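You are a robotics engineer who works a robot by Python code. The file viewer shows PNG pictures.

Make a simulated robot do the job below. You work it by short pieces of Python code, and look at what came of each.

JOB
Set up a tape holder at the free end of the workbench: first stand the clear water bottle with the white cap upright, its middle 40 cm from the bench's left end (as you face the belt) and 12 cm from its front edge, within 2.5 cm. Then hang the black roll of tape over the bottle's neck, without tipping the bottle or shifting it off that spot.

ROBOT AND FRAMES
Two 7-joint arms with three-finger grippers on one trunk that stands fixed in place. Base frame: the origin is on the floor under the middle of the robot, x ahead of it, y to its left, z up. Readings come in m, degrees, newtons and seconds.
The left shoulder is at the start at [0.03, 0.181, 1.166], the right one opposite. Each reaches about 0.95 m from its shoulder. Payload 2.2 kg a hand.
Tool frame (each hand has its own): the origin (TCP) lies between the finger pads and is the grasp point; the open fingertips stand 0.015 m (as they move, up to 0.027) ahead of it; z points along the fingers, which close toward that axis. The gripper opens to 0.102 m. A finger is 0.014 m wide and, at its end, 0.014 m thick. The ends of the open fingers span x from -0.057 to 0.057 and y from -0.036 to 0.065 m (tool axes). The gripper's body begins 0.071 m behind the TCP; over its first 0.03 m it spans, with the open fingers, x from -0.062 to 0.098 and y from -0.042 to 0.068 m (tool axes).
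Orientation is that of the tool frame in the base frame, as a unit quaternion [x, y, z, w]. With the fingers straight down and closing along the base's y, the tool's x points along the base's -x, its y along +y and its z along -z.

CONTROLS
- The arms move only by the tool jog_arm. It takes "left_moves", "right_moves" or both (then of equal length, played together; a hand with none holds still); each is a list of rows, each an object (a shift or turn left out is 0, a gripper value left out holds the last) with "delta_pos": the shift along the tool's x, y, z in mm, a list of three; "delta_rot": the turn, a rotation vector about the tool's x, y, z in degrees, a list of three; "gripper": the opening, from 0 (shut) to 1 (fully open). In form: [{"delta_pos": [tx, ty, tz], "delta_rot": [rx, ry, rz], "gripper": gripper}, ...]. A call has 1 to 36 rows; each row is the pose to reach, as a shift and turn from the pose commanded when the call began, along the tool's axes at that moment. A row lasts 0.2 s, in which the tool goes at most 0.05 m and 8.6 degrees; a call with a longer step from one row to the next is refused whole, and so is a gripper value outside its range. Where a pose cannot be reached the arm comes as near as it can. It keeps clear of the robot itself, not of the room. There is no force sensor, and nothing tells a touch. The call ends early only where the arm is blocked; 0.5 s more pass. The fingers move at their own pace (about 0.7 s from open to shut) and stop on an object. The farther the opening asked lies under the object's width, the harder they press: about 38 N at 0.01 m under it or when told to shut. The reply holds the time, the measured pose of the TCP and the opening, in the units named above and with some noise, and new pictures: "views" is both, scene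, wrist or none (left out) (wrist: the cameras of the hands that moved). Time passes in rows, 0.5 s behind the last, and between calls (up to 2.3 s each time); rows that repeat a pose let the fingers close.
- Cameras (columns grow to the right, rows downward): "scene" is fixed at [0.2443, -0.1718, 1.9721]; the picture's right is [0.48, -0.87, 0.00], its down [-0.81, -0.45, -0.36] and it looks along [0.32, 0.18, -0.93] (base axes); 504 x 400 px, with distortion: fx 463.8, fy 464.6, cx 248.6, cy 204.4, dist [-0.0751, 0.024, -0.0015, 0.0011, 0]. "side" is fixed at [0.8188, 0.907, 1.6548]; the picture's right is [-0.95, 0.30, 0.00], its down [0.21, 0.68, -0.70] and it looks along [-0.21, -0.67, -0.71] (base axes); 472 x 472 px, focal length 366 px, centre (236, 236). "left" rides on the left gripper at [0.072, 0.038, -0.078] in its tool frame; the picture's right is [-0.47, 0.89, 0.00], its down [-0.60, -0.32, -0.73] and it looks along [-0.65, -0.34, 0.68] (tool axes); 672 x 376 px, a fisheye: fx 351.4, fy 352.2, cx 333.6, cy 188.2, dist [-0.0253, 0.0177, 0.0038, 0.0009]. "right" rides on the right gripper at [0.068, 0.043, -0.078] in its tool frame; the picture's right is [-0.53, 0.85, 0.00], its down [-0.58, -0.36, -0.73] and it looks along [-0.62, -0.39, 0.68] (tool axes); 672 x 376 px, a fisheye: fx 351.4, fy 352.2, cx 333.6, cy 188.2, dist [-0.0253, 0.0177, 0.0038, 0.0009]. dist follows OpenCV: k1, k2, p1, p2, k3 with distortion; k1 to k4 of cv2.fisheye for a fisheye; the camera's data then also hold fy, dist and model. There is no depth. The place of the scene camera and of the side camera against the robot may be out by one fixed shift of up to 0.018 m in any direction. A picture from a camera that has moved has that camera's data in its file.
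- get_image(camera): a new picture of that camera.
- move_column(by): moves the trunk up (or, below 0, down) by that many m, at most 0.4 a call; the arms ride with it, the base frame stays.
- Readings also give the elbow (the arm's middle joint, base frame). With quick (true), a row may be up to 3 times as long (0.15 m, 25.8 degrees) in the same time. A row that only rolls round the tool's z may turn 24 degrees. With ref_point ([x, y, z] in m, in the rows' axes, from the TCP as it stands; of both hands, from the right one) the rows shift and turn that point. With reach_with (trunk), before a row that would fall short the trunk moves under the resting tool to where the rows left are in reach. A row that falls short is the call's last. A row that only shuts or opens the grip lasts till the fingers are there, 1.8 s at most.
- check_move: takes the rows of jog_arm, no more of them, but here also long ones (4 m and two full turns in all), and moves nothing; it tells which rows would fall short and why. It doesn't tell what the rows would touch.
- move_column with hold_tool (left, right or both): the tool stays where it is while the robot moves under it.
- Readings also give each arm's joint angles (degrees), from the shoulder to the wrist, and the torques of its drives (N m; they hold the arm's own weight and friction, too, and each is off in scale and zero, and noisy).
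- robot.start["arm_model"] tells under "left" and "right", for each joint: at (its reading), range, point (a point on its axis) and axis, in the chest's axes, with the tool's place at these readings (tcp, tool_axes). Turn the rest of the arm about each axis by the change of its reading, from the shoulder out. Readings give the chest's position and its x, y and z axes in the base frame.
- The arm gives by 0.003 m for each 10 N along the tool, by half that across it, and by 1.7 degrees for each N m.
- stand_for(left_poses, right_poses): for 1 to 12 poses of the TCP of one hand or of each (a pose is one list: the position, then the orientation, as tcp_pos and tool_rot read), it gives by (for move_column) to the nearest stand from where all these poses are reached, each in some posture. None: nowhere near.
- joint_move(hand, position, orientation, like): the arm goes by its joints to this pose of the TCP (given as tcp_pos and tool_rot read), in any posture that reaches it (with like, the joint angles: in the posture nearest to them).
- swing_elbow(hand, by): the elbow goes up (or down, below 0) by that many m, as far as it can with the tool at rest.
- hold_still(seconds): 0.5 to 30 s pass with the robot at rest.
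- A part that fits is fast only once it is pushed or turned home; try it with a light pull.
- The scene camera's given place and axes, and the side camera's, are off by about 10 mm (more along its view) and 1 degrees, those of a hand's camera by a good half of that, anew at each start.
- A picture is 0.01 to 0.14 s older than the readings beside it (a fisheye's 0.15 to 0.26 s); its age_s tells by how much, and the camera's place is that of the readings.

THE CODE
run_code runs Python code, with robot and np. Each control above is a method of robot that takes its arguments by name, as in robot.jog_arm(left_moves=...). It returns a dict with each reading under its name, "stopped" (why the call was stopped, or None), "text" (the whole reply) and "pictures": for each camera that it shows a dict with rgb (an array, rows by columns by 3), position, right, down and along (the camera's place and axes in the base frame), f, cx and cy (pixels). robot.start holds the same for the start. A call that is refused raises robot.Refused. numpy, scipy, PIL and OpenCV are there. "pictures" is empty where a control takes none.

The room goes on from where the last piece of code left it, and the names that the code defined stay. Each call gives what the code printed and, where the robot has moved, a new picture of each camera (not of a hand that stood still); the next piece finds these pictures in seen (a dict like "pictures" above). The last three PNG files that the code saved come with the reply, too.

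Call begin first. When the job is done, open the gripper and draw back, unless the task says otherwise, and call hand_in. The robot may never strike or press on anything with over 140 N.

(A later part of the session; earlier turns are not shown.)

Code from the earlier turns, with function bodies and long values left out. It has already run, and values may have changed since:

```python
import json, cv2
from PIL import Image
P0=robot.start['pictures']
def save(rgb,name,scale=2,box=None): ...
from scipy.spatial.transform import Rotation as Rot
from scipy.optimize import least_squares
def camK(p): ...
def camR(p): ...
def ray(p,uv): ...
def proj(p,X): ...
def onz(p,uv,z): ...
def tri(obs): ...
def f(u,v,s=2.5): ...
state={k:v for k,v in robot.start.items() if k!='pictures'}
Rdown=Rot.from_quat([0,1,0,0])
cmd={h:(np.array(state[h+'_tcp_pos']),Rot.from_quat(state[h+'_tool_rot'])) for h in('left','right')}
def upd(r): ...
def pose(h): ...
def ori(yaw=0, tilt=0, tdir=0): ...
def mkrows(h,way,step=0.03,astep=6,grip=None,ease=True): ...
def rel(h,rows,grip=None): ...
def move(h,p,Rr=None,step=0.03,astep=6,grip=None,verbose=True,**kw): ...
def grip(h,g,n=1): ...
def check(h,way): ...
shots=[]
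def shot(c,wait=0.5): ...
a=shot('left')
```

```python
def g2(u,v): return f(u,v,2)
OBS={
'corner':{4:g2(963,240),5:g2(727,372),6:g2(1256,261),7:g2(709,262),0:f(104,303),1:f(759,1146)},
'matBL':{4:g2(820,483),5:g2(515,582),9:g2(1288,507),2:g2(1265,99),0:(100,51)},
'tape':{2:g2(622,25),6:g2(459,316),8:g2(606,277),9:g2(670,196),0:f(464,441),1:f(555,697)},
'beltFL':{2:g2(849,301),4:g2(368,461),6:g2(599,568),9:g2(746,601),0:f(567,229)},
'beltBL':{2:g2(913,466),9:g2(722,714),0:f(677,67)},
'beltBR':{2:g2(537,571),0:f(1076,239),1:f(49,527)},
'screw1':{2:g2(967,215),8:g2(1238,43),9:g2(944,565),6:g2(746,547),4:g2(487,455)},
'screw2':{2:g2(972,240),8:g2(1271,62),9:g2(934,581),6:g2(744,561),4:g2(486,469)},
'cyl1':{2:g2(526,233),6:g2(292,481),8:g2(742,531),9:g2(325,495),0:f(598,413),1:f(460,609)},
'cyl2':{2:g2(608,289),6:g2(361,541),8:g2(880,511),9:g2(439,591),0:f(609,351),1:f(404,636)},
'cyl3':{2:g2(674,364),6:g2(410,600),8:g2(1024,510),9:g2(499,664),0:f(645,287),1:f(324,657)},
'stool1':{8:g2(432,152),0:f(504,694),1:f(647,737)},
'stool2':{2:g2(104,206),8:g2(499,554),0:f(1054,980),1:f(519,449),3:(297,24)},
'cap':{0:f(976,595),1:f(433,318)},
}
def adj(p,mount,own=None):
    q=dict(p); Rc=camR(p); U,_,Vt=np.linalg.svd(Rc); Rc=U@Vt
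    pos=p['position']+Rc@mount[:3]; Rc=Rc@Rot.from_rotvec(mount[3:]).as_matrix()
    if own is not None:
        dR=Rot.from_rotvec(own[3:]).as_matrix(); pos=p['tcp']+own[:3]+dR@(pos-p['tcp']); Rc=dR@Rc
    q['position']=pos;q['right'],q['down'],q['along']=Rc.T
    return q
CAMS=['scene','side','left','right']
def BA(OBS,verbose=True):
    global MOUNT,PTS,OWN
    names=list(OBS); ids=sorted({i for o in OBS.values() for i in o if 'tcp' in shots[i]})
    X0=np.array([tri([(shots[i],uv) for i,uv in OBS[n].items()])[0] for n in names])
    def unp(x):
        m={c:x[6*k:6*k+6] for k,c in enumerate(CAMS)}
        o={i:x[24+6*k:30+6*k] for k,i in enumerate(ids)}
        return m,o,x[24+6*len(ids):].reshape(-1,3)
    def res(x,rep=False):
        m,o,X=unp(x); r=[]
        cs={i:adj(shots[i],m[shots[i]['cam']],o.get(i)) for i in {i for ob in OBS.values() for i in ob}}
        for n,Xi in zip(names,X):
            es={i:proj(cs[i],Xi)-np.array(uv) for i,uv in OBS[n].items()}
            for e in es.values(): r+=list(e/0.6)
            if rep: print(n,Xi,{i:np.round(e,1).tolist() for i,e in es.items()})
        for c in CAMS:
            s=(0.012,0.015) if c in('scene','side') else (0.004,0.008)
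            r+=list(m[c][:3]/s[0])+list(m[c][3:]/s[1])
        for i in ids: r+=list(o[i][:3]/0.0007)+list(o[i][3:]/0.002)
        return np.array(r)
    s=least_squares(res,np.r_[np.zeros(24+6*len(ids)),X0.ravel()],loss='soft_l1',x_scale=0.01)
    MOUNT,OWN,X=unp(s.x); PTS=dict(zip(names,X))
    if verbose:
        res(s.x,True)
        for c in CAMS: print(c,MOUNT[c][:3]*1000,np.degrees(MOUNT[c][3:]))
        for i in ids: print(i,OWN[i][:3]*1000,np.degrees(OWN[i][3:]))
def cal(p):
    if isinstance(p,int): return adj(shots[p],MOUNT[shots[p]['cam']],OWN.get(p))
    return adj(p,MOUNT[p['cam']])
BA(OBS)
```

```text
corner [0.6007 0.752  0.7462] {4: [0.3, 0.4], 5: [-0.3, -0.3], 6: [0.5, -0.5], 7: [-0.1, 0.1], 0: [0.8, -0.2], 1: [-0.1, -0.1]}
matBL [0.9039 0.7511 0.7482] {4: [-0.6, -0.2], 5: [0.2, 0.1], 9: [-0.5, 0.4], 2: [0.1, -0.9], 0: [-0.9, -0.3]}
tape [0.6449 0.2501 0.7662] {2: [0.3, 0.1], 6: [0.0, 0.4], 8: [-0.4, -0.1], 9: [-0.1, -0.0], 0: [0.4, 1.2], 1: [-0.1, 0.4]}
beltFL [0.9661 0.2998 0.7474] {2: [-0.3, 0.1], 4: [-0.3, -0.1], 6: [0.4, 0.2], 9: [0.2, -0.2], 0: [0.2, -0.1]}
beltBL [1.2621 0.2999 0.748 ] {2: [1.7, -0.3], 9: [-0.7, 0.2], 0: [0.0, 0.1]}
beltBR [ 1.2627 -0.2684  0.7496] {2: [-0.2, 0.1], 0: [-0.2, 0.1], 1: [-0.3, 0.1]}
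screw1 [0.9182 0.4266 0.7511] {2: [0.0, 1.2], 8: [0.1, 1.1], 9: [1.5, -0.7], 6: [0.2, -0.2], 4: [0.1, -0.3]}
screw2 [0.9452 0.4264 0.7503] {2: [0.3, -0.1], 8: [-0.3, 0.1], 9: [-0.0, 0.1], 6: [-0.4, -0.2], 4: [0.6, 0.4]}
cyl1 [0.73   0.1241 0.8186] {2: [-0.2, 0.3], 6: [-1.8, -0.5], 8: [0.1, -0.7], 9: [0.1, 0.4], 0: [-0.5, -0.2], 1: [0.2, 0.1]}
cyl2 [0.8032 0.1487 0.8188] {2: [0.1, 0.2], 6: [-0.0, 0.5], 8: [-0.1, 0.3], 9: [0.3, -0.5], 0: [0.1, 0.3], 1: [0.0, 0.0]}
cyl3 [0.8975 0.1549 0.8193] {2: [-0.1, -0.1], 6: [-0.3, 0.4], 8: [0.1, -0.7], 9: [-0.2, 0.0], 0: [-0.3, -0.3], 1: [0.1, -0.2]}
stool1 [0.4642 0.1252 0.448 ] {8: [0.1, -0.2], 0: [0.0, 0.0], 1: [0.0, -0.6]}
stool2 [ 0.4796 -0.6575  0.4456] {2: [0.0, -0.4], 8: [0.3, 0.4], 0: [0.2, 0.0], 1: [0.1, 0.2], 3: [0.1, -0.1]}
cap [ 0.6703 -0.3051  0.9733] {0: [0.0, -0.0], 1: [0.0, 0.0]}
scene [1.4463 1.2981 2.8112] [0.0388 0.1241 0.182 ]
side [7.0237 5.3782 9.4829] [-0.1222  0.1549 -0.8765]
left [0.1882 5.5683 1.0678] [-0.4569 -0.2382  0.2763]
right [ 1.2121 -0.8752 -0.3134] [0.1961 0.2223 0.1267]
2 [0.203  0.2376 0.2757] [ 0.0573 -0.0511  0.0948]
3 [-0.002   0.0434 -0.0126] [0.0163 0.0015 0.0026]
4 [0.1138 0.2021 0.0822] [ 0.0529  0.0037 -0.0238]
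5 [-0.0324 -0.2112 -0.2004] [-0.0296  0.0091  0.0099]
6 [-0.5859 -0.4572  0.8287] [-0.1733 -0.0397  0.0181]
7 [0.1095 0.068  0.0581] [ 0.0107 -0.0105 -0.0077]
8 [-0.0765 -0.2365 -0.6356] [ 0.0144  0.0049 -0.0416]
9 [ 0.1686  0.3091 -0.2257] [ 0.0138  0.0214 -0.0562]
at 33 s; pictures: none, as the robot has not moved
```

```python
ZB=0.747
c9=cal(9)
for nm,pts in {'outer':[(566,192),(776,192),(670,104),(670,280)],'core_out':[(601,196),(741,196),(670,138),(670,255)],'core_in':[(612,196),(729,196),(670,149),(670,245)]}.items():
    X=onz(c9,[g2(*p) for p in pts],0.766); print(nm,np.linalg.norm(X[0]-X[1]),np.linalg.norm(X[2]-X[3]),X.mean(0))
print('edge',onz(c9,[g2(0,146),g2(300,70),g2(670,36),g2(1100,78),g2(1343,137)],ZB))
print('edge scene',onz(cal(0),[f(104,303),f(640,580),f(1260,905)],ZB))
print('tray rim scene',onz(cal(0),[f(550,447),f(700,512),f(870,584)],ZB+0.03))
print('tray rim side',onz(cal(1),[f(505,650),f(470,560),f(432,465)],ZB+0.03))
move('left',[0.50,0.45,1.10],ori(28))
move('right',[0.50,-0.32,1.10],ori(32)); a=shot('right'); save(a['rgb'],'a.png',2)
move('right',[0.50,-0.30,0.95],ori(32)); a=shot('right'); save(a['rgb'],'b.png',2)
move('right',[0.55,-0.40,1.06],ori(75)); a=shot('right'); save(a['rgb'],'c.png',2)
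print(len(shots))
```

```text
outer 0.06249161283073612 0.06307605609936448 [0.6446 0.2503 0.766 ]
core_out 0.041682181170586544 0.04199773975461696 [0.6455 0.2503 0.766 ]
core_in 0.03480424140668274 0.03443244352833976 [0.6455 0.2502 0.766 ]
edge [[ 0.6011 -0.0285  0.747 ]
 [ 0.601   0.1335  0.747 ]
 [ 0.601   0.2505  0.747 ]
 [ 0.6014  0.3915  0.747 ]
 [ 0.6002  0.5297  0.747 ]]
edge scene [[ 0.5986  0.7531  0.747 ]
 [ 0.6037  0.0001  0.747 ]
 [ 0.5999 -0.7246  0.747 ]]
tray rim scene [[ 0.6844  0.1599  0.777 ]
 [ 0.696  -0.0247  0.777 ]
 [ 0.7103 -0.2245  0.777 ]]
tray rim side [[ 0.6864  0.1685  0.777 ]
 [ 0.6952 -0.0023  0.777 ]
 [ 0.7082 -0.2237  0.777 ]]
left at [0.4971 0.4496 1.1035] err mm [-2.9 -0.4  3.5] deg [ 0.    0.   -0.34] open 0.0997 q [22.7, 15.3, 10.4, 84.1, -20.6, 63.6, 13.2]
right at [ 0.5002 -0.3183  1.0995] err mm [ 0.2  1.7 -0.5] deg [-0.06  0.22  0.05] open 0.0996 q [8.9, 13.0, 11.0, 95.2, -23.1, 59.7, -29.4]
right at [ 0.4997 -0.2995  0.9504] err mm [-0.3  0.5  0.4] deg [-0.17  0.19  0.05] open 0.0996 q [12.7, 21.3, 20.1, 96.7, -30.5, 41.4, -21.8]
right at [ 0.5489 -0.4007  1.0612] err mm [-1.1 -0.7  1.2] deg [-0.09 -0.07 -0.11] open 0.0996 q [17.6, 25.1, 7.3, 82.7, -22.1, 60.3, -82.2]
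13
at 47 s; pictures: scene, right, left, side, a.png, b.png, c.png
```

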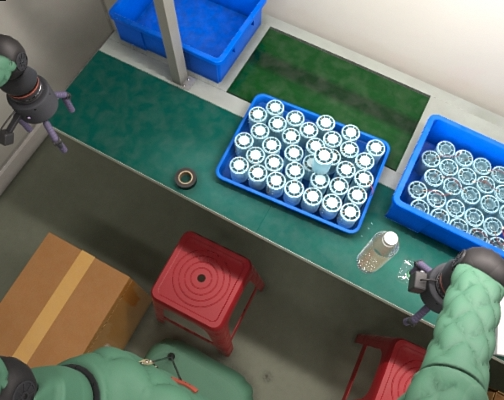

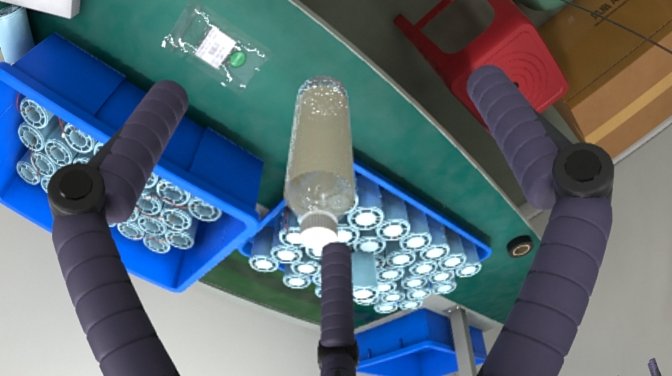

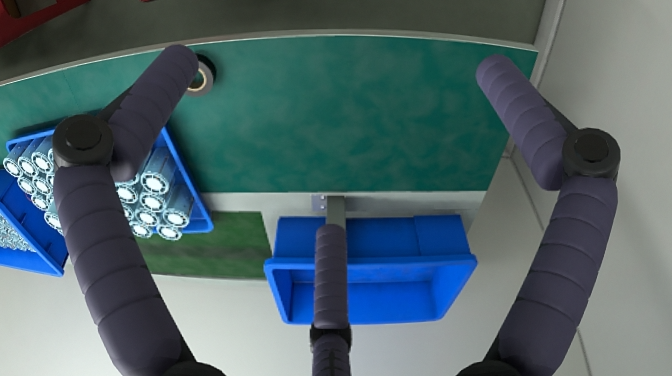

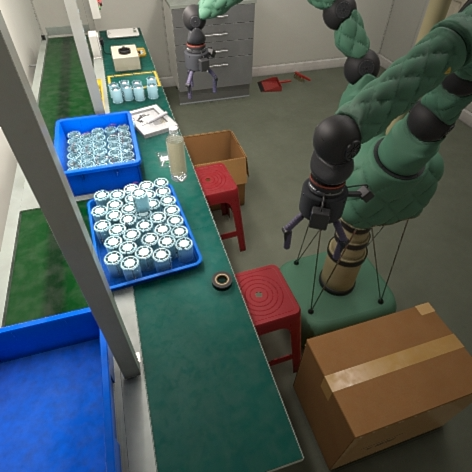

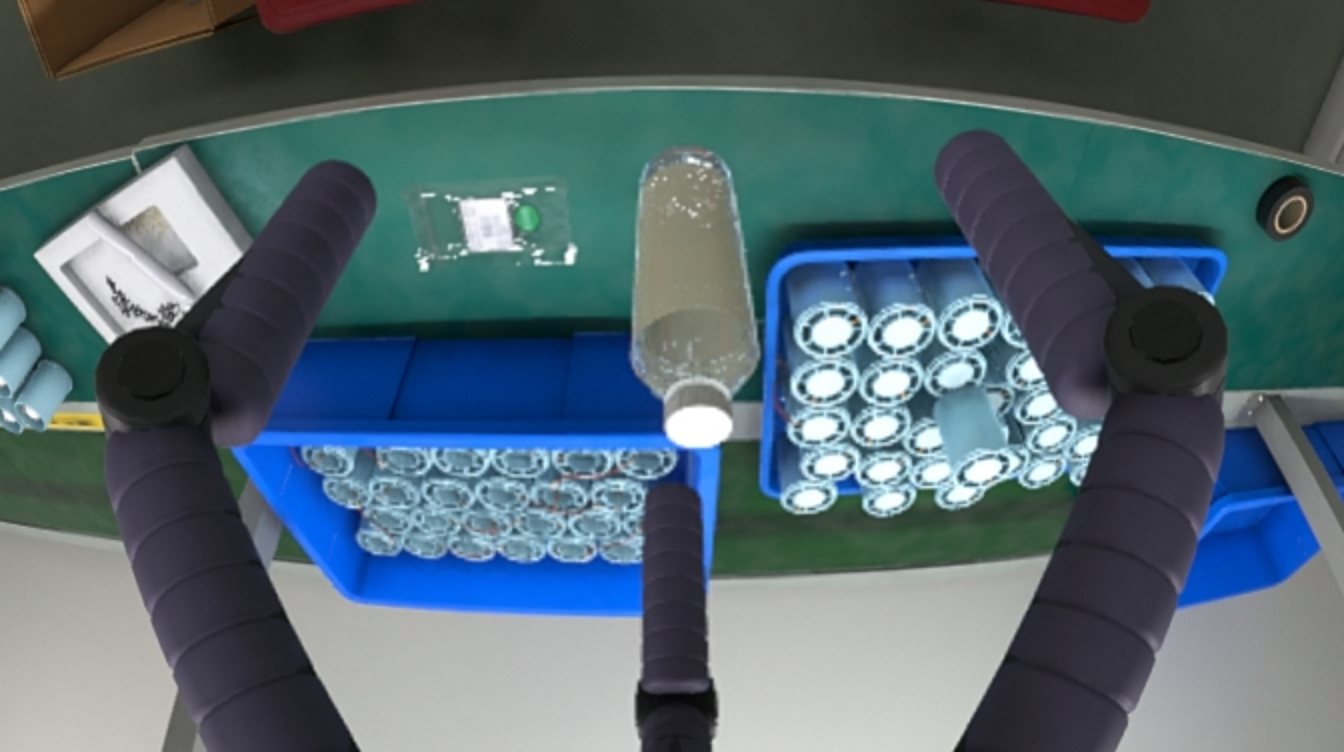

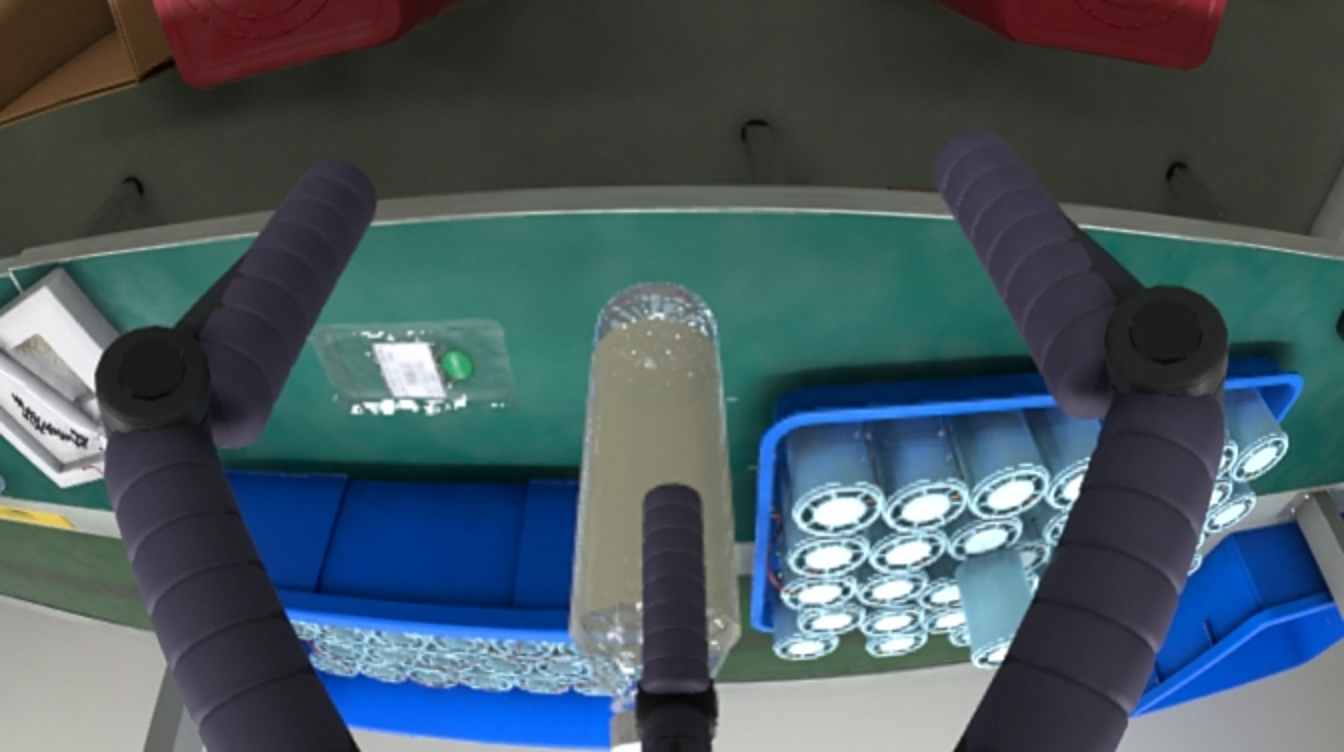

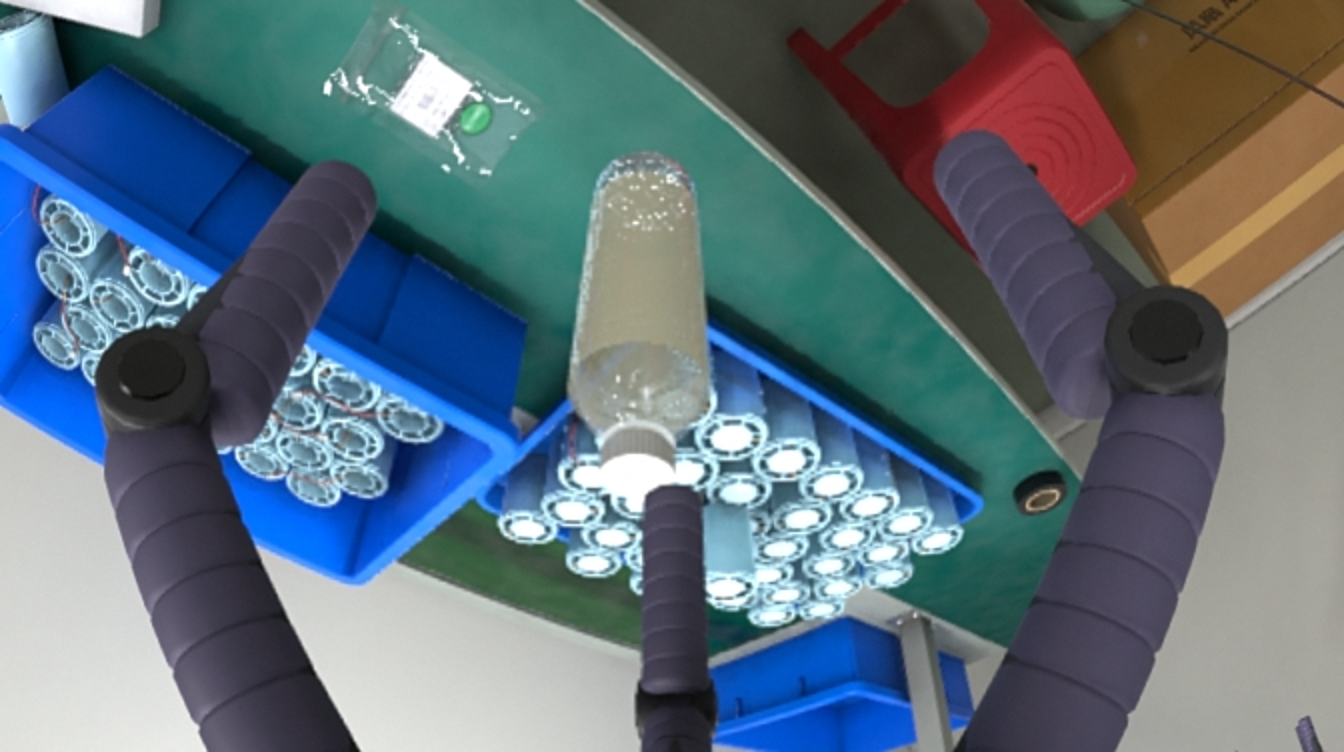

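```python
move('right',[0.63,-0.305,1.08],ori(32)); a=shot('right'); save(a['rgb'],'a.png',2)
move('right',[0.665,-0.28,1.06],ori(-30)); a=shot('right'); save(a['rgb'],'b.png',2)
move('right',[0.67,-0.305,1.025],ori(32)); a=shot('right'); save(a['rgb'],'c.png',2)
print(len(shots))
```

```text
right at [ 0.6296 -0.3045  1.0798] err mm [-0.4  0.5 -0.2] deg [-0.11 -0.03  0.16] open 0.0996 q [6.3, 35.7, 5.8, 69.0, -21.6, 68.4, -30.7]
right at [ 0.6636 -0.2798  1.062 ] err mm [-1.4  0.2  2. ] deg [0.03 0.11 0.2 ] open 0.0996 q [4.5, 42.5, 6.5, 60.2, -21.1, 70.4, 32.4]
right at [ 0.6698 -0.3058  1.0269] err mm [-0.2 -0.8  1.9] deg [ 0.08  0.14 -0.31] open 0.0996 q [7.6, 46.1, 5.5, 58.8, -21.3, 68.3, -31.5]
16
at 58 s; pictures: scene, right, side, a.png, b.png, c.png
```

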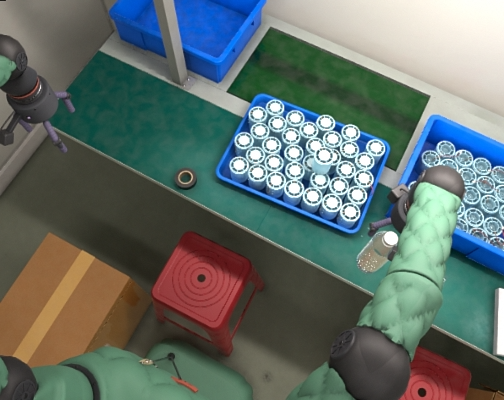

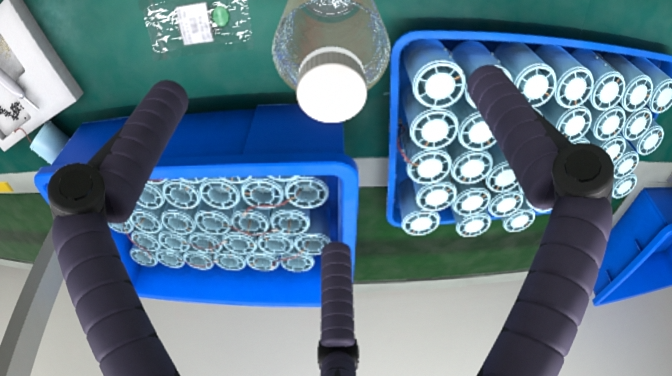

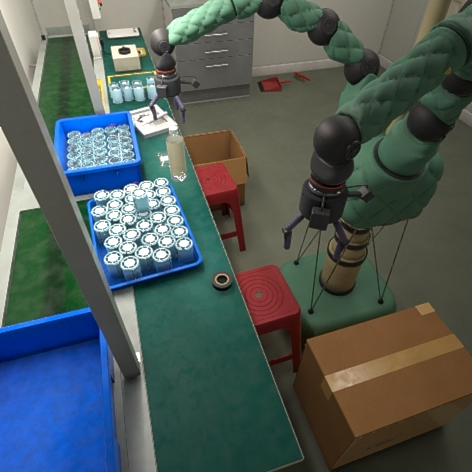

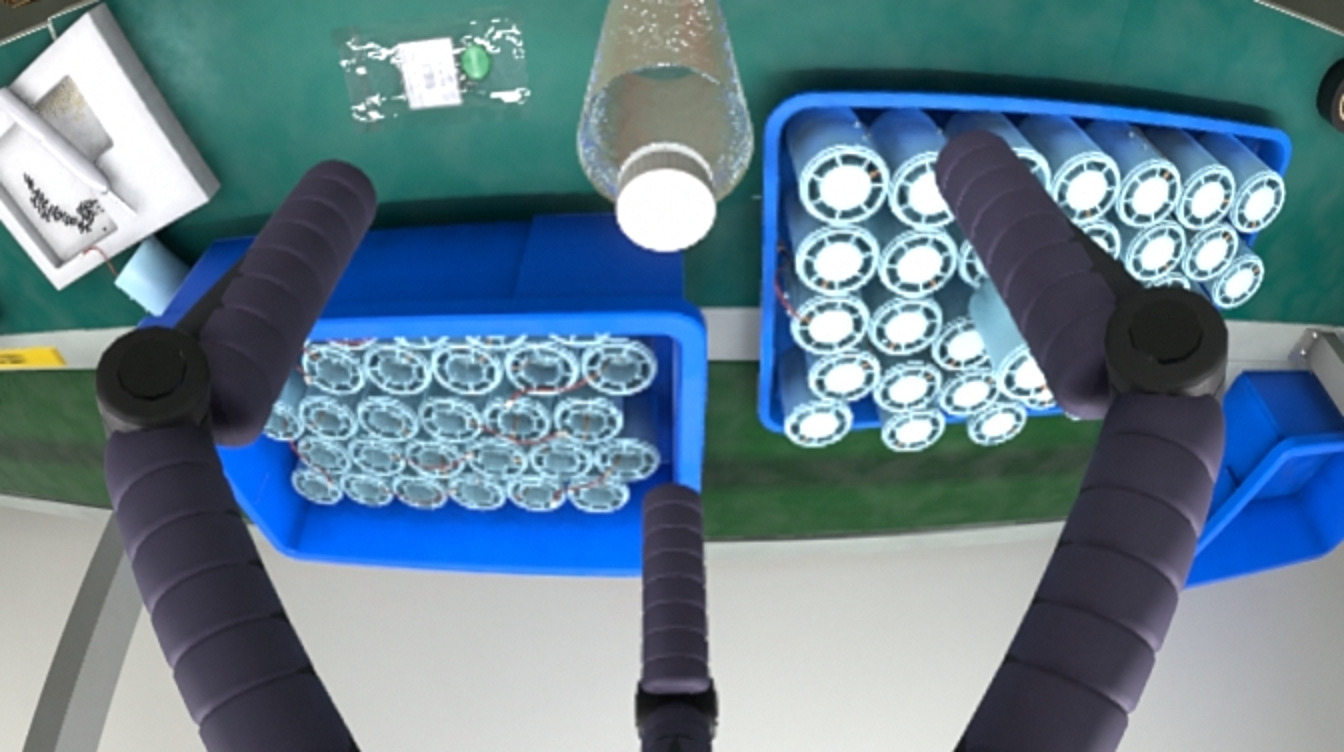

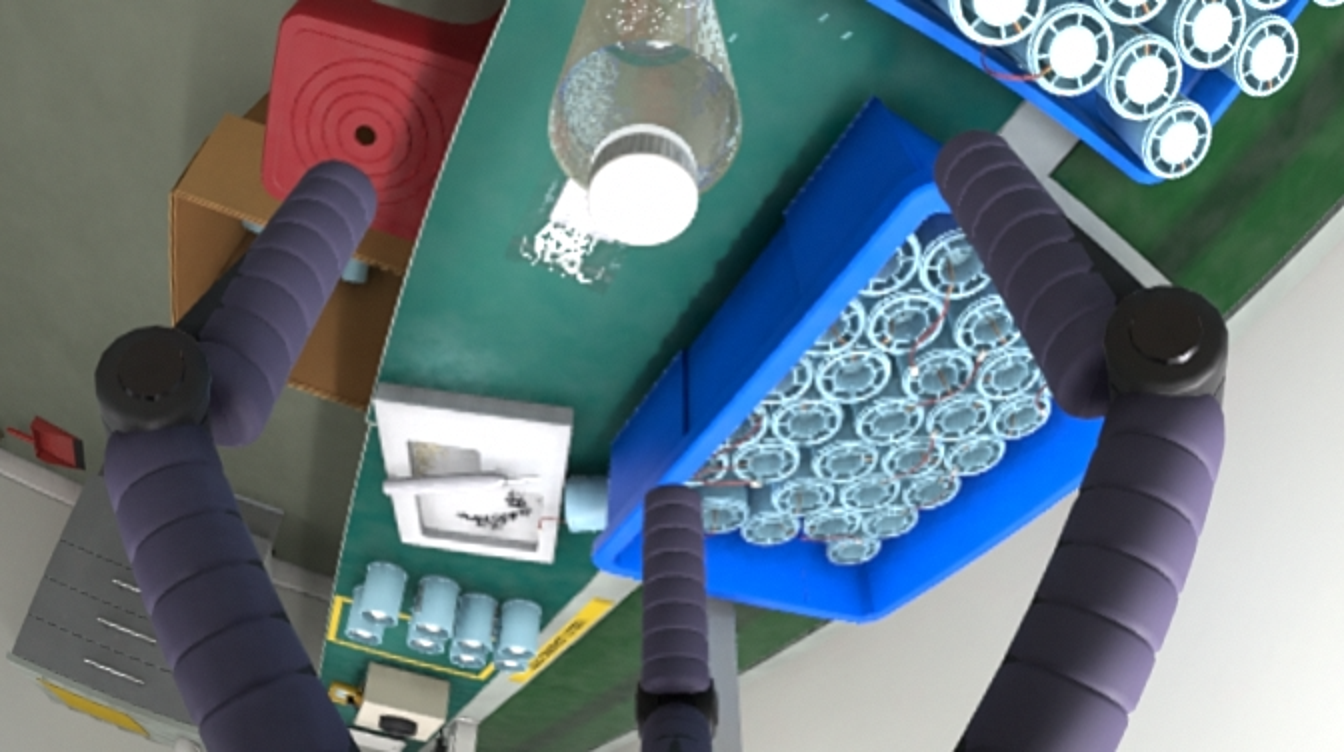

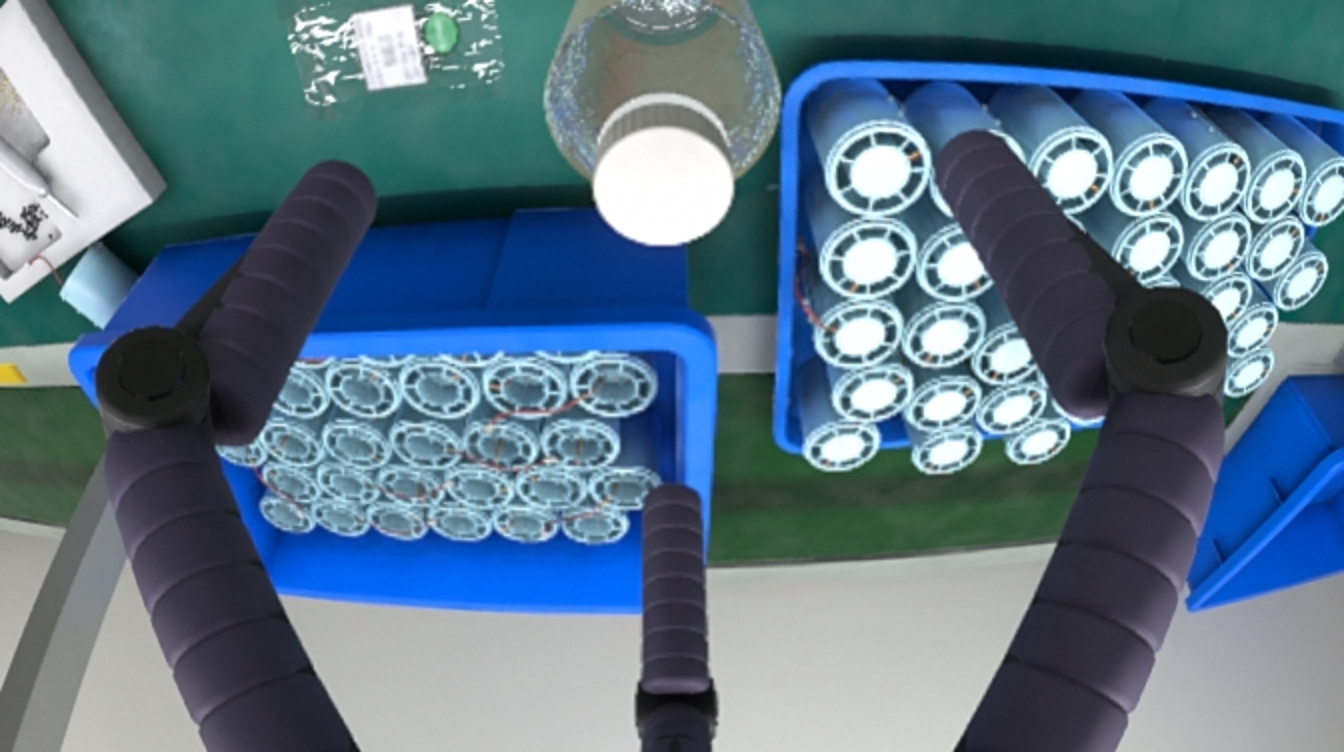

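```python
OBS['cap'].update({10:g2(698,426),12:g2(638,477),13:g2(666,211),14:g2(642,200),15:g2(664,187)})
OBS['tape'].update({10:g2(1290,212),12:g2(1043,498)})
OBS['cyl1'].update({11:g2(1262,456),12:g2(938,538),13:g2(1259,202)})
OBS['stool2'].update({14:g2(365,134)})
OBS['green']={10:g2(527,217),11:g2(457,365),12:g2(475,118),13:g2(476,62),15:g2(441,33),0:f(1027,684),3:(460.5,117)}
OBS['cylR1']={10:g2(829,329),11:g2(838,511),13:g2(843,185),14:None,15:g2(877,169),0:f(874,533),1:f(402,455),2:g2(279,394)}
del OBS['cylR1'][14]
OBS['cylR5']={10:g2(808,498),11:g2(805,647),12:g2(526,527),13:g2(818,424),14:g2(1177,140),15:g2(841,446),0:f(938,369),1:f(253,488)}
OBS['cylR3']={10:g2(820,427),11:g2(819,593),13:g2(830,325),14:g2(1071,49),15:g2(858,334),0:f(910,447),1:f(328,470)}
OBS['cylR4']={10:g2(829,464),11:g2(832,621),12:g2(573,510),13:g2(844,376),14:g2(1144,77),15:g2(872,392),0:f(912,402),1:f(290,486)}
BA(OBS)
cap=PTS['cap']
for i,pts in {15:[(593,187),(734,187),(664,127),(664,246)],13:[(616,211),(716,211),(666,168),(666,252)]}.items():
    X=onz(cal(i),[g2(*p) for p in pts],cap[2]); print(np.linalg.norm(X[0]-X[1]),np.linalg.norm(X[2]-X[3]),X.mean(0))
def distaxis(c,uv,xy):
    d=ray(c,uv); n=np.cross(d,[0,0,1]); n/=np.linalg.norm(n)
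    t=np.dot(np.array(xy)-c['position'][:2],d[:2])/np.dot(d[:2],d[:2])
    return np.dot(np.r_[xy,0]-c['position'],n),c['position'][2]+t*d[2]
for i,uv in [(11,(570,620)),(11,(739,620)),(11,(592,360)),(11,(721,360)),(10,(630,345)),(10,(760,345))]:
    print(distaxis(cal(i),g2(*uv),cap[:2]))
```

```text
corner [0.6004 0.7517 0.7474] {4: [0.3, 0.4], 5: [-0.4, -0.2], 6: [0.4, -0.4], 7: [-0.0, 0.1], 0: [0.6, -0.1], 1: [-0.0, 0.0]}
matBL [0.9033 0.7513 0.7491] {4: [-0.5, -0.2], 5: [0.2, 0.1], 9: [-0.5, 0.4], 2: [-0.0, -1.0], 0: [-1.1, -0.3]}
tape [0.6447 0.2505 0.7673] {2: [0.3, 0.1], 6: [0.0, 0.4], 8: [-0.6, -0.1], 9: [0.0, -0.1], 0: [0.2, 1.4], 1: [-0.0, 0.4], 10: [-0.2, 0.2], 12: [-0.2, 0.0]}
beltFL [0.9657 0.3005 0.7481] {2: [-0.3, 0.1], 4: [-0.3, -0.1], 6: [0.4, 0.2], 9: [0.2, -0.1], 0: [0.2, -0.1]}
beltBL [1.2606 0.3006 0.749 ] {2: [1.6, -0.4], 9: [-0.7, 0.2], 0: [0.1, 0.1]}
beltBR [ 1.2615 -0.2659  0.7503] {2: [-0.1, 0.1], 0: [-0.1, 0.1], 1: [-0.2, 0.0]}
screw1 [0.9177 0.427  0.752 ] {2: [-0.0, 1.2], 8: [0.1, 0.9], 9: [1.5, -0.6], 6: [0.2, -0.2], 4: [0.1, -0.3]}
screw2 [0.9447 0.4268 0.7513] {2: [0.3, -0.0], 8: [-0.3, 0.0], 9: [-0.0, 0.2], 6: [-0.4, -0.2], 4: [0.5, 0.4]}
cyl1 [0.73   0.1248 0.8193] {2: [-0.1, 0.3], 6: [-1.8, -0.5], 8: [0.1, -0.7], 9: [0.1, 0.4], 0: [-0.6, -0.0], 1: [0.1, 0.1], 11: [-0.3, 0.1], 12: [0.2, 0.3], 13: [-0.0, -0.2]}
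cyl2 [0.8031 0.1493 0.8195] {2: [0.1, 0.2], 6: [-0.0, 0.5], 8: [-0.1, 0.3], 9: [0.3, -0.5], 0: [0.1, 0.4], 1: [0.0, 0.0]}
cyl3 [0.8972 0.1556 0.82  ] {2: [-0.0, -0.1], 6: [-0.3, 0.4], 8: [0.2, -0.7], 9: [-0.2, 0.0], 0: [-0.3, -0.2], 1: [0.1, -0.2]}
stool1 [0.4649 0.1263 0.4498] {8: [0.1, -0.2], 0: [-0.0, 0.0], 1: [-0.0, -0.7]}
stool2 [ 0.4807 -0.6546  0.4458] {2: [0.3, -0.6], 8: [0.2, 0.2], 0: [-0.0, 0.2], 1: [0.1, 0.2], 3: [0.3, 0.2], 14: [-0.3, 0.2]}
cap [ 0.6722 -0.3033  0.9723] {0: [-0.1, 0.0], 1: [-0.4, 0.3], 10: [0.0, 0.4], 12: [0.1, 0.1], 13: [-0.2, -0.1], 14: [-0.0, -0.3], 15: [-0.1, 0.1]}
green [ 0.6985 -0.4174  0.7559] {10: [-0.0, 0.4], 11: [-0.0, 0.1], 12: [-0.1, -0.2], 13: [-0.1, -0.0], 15: [0.0, -0.1], 0: [-0.5, -0.2], 3: [-0.0, -0.4]}
cylR1 [ 0.7513 -0.2023  0.8206] {10: [0.4, 0.3], 11: [-0.1, -0.5], 13: [0.1, -0.1], 15: [-0.1, -0.0], 0: [0.8, -0.8], 1: [0.0, -0.2], 2: [-0.2, 0.0]}
cylR5 [ 0.9637 -0.1861  0.8192] {10: [0.2, -0.5], 11: [0.2, -0.1], 12: [0.4, 0.1], 13: [-0.2, -0.0], 14: [0.2, 0.2], 15: [-0.1, -0.1], 0: [0.8, 0.1], 1: [-0.2, -0.1]}
cylR3 [ 0.8586 -0.194   0.8206] {10: [-0.7, -0.1], 11: [0.1, 0.2], 13: [0.1, -0.3], 14: [-0.1, 0.3], 15: [0.2, -0.0], 0: [-0.2, -0.2], 1: [-0.0, 0.2]}
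cylR4 [ 0.9099 -0.175   0.8198] {10: [0.6, -0.5], 11: [-0.3, -0.2], 12: [-0.2, -0.5], 13: [0.0, 0.2], 14: [0.2, 0.1], 15: [0.2, 0.4], 0: [0.0, 0.1], 1: [0.9, -0.2]}
scene [ 3.5882 -1.3075  5.8249] [-0.0116  0.0093  0.1533]
side [ 7.0645  3.5868 10.5692] [-0.2105  0.1478 -0.9218]
left [0.0706 6.209  0.8218] [-0.4305 -0.1882  0.2618]
right [-0.681   0.9176  1.8892] [0.4232 0.3453 0.4616]
2 [0.177  0.2164 0.1558] [ 0.083  -0.0439  0.0965]
3 [-0.0025  0.1161 -0.1161] [ 0.0246 -0.0026  0.0349]
4 [0.1444 0.1677 0.102 ] [ 0.0479 -0.0047 -0.031 ]
5 [ 0.0386 -0.2613 -0.1516] [-0.0302 -0.0048  0.0052]
6 [-0.5253 -0.4501  0.9002] [-0.1649 -0.0462  0.019 ]
7 [0.0602 0.095  0.0768] [ 0.0146 -0.0058 -0.0042]
8 [-0.1992 -0.1597 -0.6609] [ 0.0413  0.0179 -0.0344]
9 [ 0.1508  0.6276 -0.2012] [ 0.0202  0.0108 -0.0531]
10 [0.6056 0.3107 0.2543] [ 0.0066 -0.0218  0.0404]
11 [ 0.0049 -0.2315 -0.449 ] [-0.0508  0.059  -0.0378]
12 [-0.1872  0.0769 -0.011 ] [ 0.0102  0.0308 -0.001 ]
13 [-0.689  -0.4749 -0.2919] [-0.0508  0.0848  0.0211]
14 [0.0486 0.018  0.2212] [-0.0489 -0.0624 -0.0847]
15 [ 0.2362 -0.0235  0.3396] [ 0.0394 -0.0411  0.0112]
0.03106755300842992 0.03097746038340899 [ 0.6724 -0.3033  0.9723]
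0.031457844894141 0.03182477735088792 [ 0.6723 -0.3032  0.9723]
(np.float64(-0.03207232565112016), np.float64(0.9219466644786279))
(np.float64(0.03202381149454459), np.float64(0.9216353980695506))
(np.float64(-0.03174751635075581), np.float64(0.7842500039912325))
(np.float64(0.032642280332040516), np.float64(0.7839234296943715))
(np.float64(-0.03281915776177398), np.float64(0.9202303600085373))
(np.float64(0.03345111781937844), np.float64(0.9250354887891663))
at 58 s; pictures: none, as the robot has not moved
```

```python
move('right',[0.52,-0.305,1.04],ori(32))
move('right',[0.52,-0.36,0.965],ori(32)); a=shot('right'); 
uv=proj(cal(a),cap); print(uv)
box=(int(uv[0]-60),int(uv[1]-100),int(uv[0]+60),int(uv[1]+20)); print(box)
im=Image.fromarray(a['rgb']).crop(box).resize((960,960),Image.BICUBIC); arr=np.array(im)
for z in np.arange(0.92,0.981,0.01):
    for r in (0.04,):
        c=cal(a); d=cap[:2]-c['position'][:2]; d/=np.linalg.norm(d); n=np.array([-d[1],d[0]])
        u0=(proj(c,np.r_[cap[:2]+n*0.018,z])+.5-box[:2])*8; u1=(proj(c,np.r_[cap[:2]+n*0.034,z])+.5-box[:2])*8
        cv2.line(arr,tuple(int(x) for x in u0),tuple(int(x) for x in u1),(255,0,0),1); cv2.putText(arr,'%.2f'%z,tuple(int(x) for x in u1),0,0.6,(255,255,0),1)
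Image.fromarray(arr[::-1,::-1].copy()).save('a.png')
grip('right',0.31,2); b=shot('right'); save(b['rgb'],'b.png',2)
s=shot('side'); save(s['rgb'],'c.png',8,(160,70,260,170))
```

```text
right at [ 0.5199 -0.3034  1.0414] err mm [-0.1  1.6  1.4] deg [-0.11 -0.03 -0.06] open 0.0996 q [9.2, 16.9, 16.4, 92.2, -24.9, 53.6, -26.5]
right at [ 0.5193 -0.3596  0.9648] err mm [-0.7  0.4 -0.2] deg [0.08 0.14 0.16] open 0.0996 q [17.8, 26.5, 10.8, 94.2, -27.1, 45.5, -31.2]
[416.7619 346.0581]
(356, 246, 476, 366)
right opening 0.0292 None
at 64 s; pictures: scene, right, side, a.png, b.png, c.png
```

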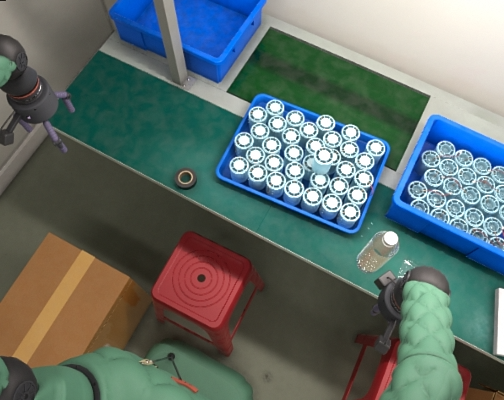

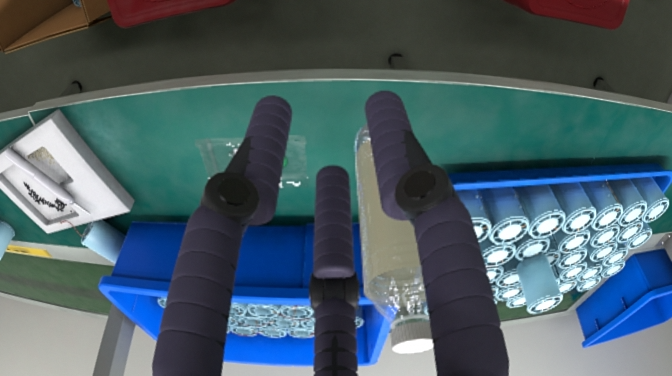

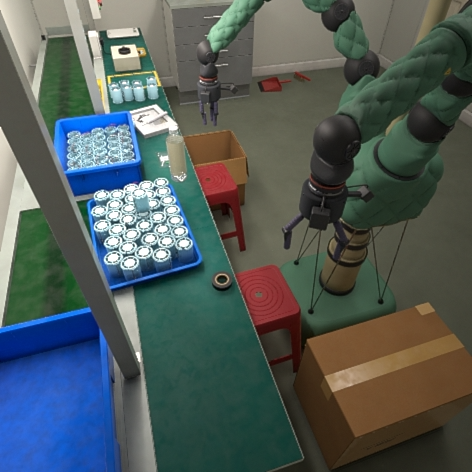

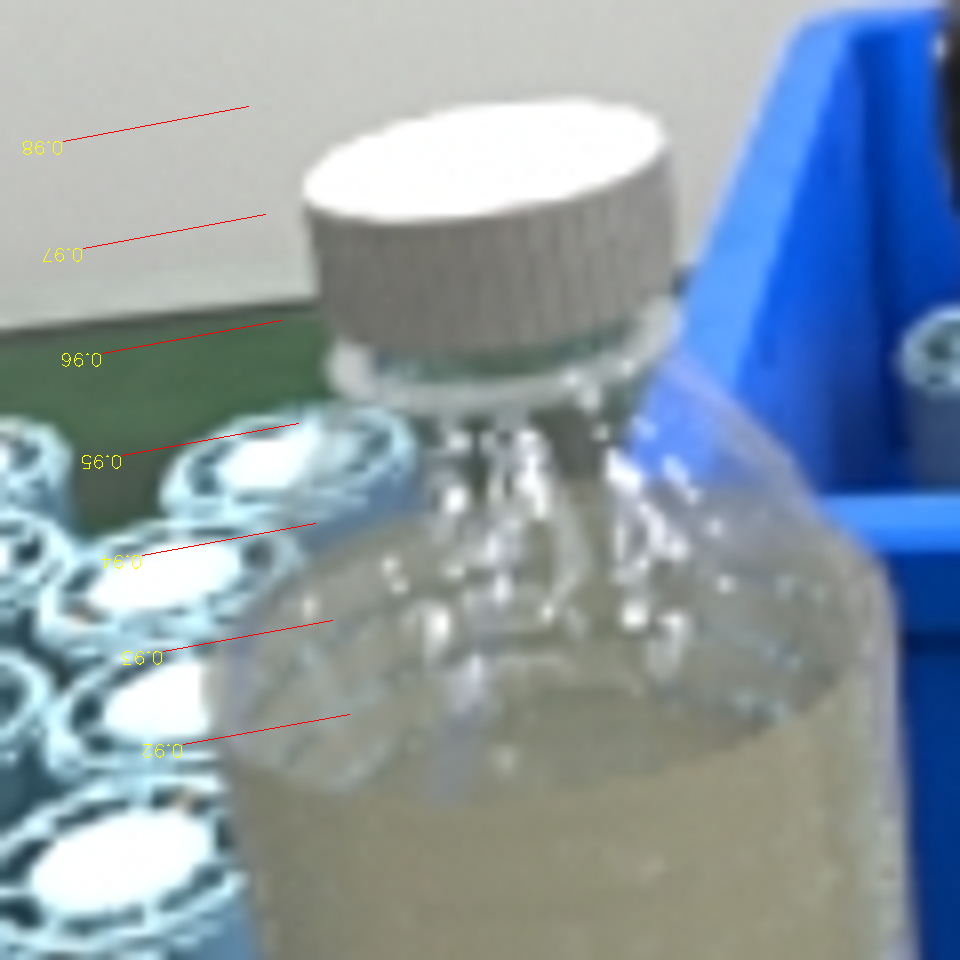

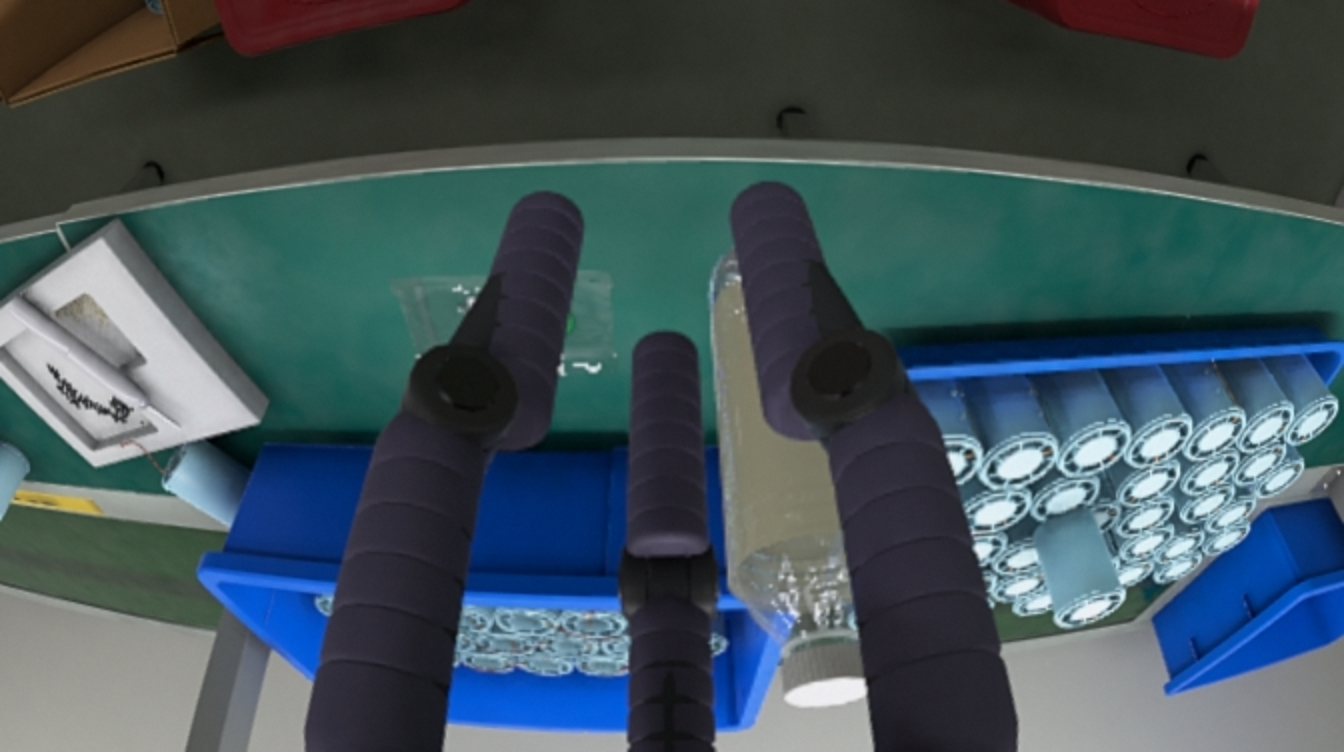

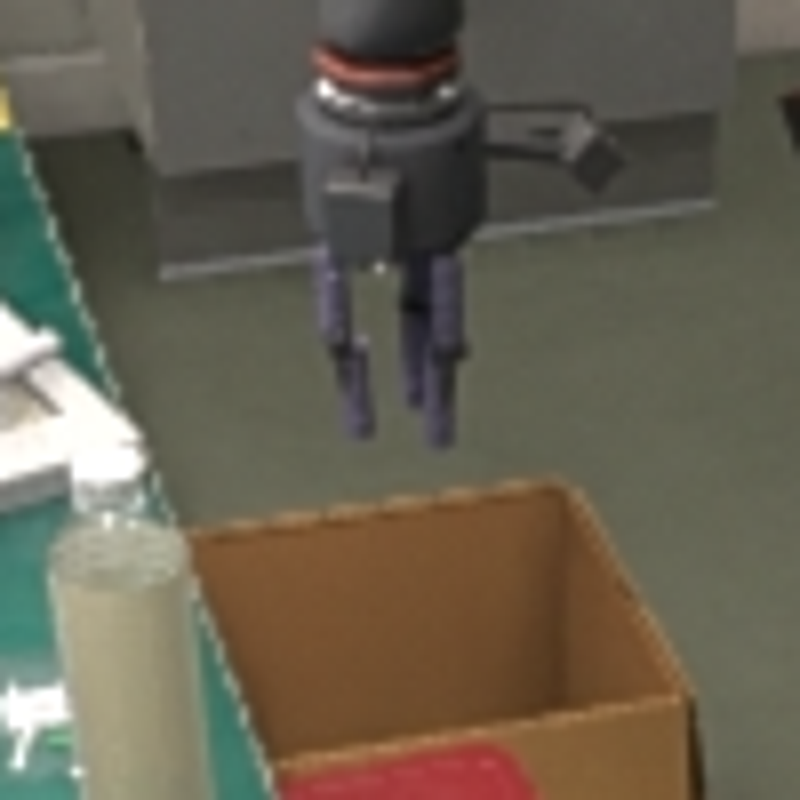

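```python
def toolcam(h):
    # calibrated camera in the tool frame
    ps=[s for s in shots if s['cam']==h]; p=cal(ps[-1]); Ri=p['rot'].inv()
    q=dict(p); q['position']=Ri.apply(p['position']-p['tcp'])
    for k in('right','down','along'): q[k]=Ri.apply(p[k])
    return q
TC={h:toolcam(h) for h in('left','right')}
for h in TC: print(h,TC[h]['position'],TC[h]['along'])
for uv,ang in [((665,332),210),((548,192),330),((768,182),90)]:
    xy=0.0216*np.array([np.cos(np.radians(ang)),np.sin(np.radians(ang))])
    print(distaxis(TC['right'],g2(*uv),xy))
grip('right',0.65)
move('right',[0.52,-0.36,1.04],ori(32))
move('right',[cap[0],cap[1],1.03],ori(32))
move('right',[cap[0],cap[1],0.974],ori(32),step=0.012)
def circ(c,r,n=48,R=None):
    t=np.linspace(0,2*np.pi,n); P=np.c_[r*np.cos(t),r*np.sin(t),0*t]
    if R is not None: P=R.apply(P)
    return np.array(c)+P
def overlay(p,curves,name,scale=2,box=None,c=None):
    c=c or cal(p); im=Image.fromarray(p['rgb']); o=np.zeros(2)
    if box: im=im.crop(box); o=np.array(box[:2])
    arr=np.array(im.resize((int(im.width*scale),int(im.height*scale)),Image.BICUBIC))
    for X,col in curves:
        uv=(proj(c,X).reshape(-1,2)+.5-o)*scale-.5
        cv2.polylines(arr,[np.round(uv*16).astype(np.int32)],False,col,1,cv2.LINE_AA,4)
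    Image.fromarray(arr).save(name)
a=shot('right'); pm,Rm=pose('right')
overlay(a,[(circ([pm[0],pm[1],cap[2]],0.0155),(255,0,0))],'a.png',2)
```

```text
left [ 0.0667  0.0349 -0.0834] [-0.6507 -0.3472  0.6753]
right [ 0.0664  0.043  -0.0775] [-0.6156 -0.3849  0.6877]
(np.float64(-5.148926185300183e-05), np.float64(0.030887290436145756))
(np.float64(0.001811317539818025), np.float64(0.035428527435923396))
(np.float64(-0.002191017696220015), np.float64(0.03568957465077183))
right opening 0.0644 None
right at [ 0.5194 -0.3597  1.0398] err mm [-0.6  0.3 -0.2] deg [ 0.2  -0.3  -0.06] open 0.0644 q [15.2, 21.1, 7.7, 94.0, -23.9, 53.7, -33.6]
right at [ 0.6722 -0.3037  1.0336] err mm [ 0.  -0.4  3.6] deg [ 0.06 -0.22  0.05] open 0.0644 q [7.2, 47.8, 0.9, 61.3, -21.2, 68.5, -31.7]
right at [ 0.6707 -0.3032  0.9746] err mm [-1.5  0.1  0.6] deg [ 0.14 -0.08  0.05] open 0.0644 q [9.0, 50.1, 3.5, 62.3, -22.2, 62.4, -31.0]
at 71 s; pictures: scene, right, side, a.png
```

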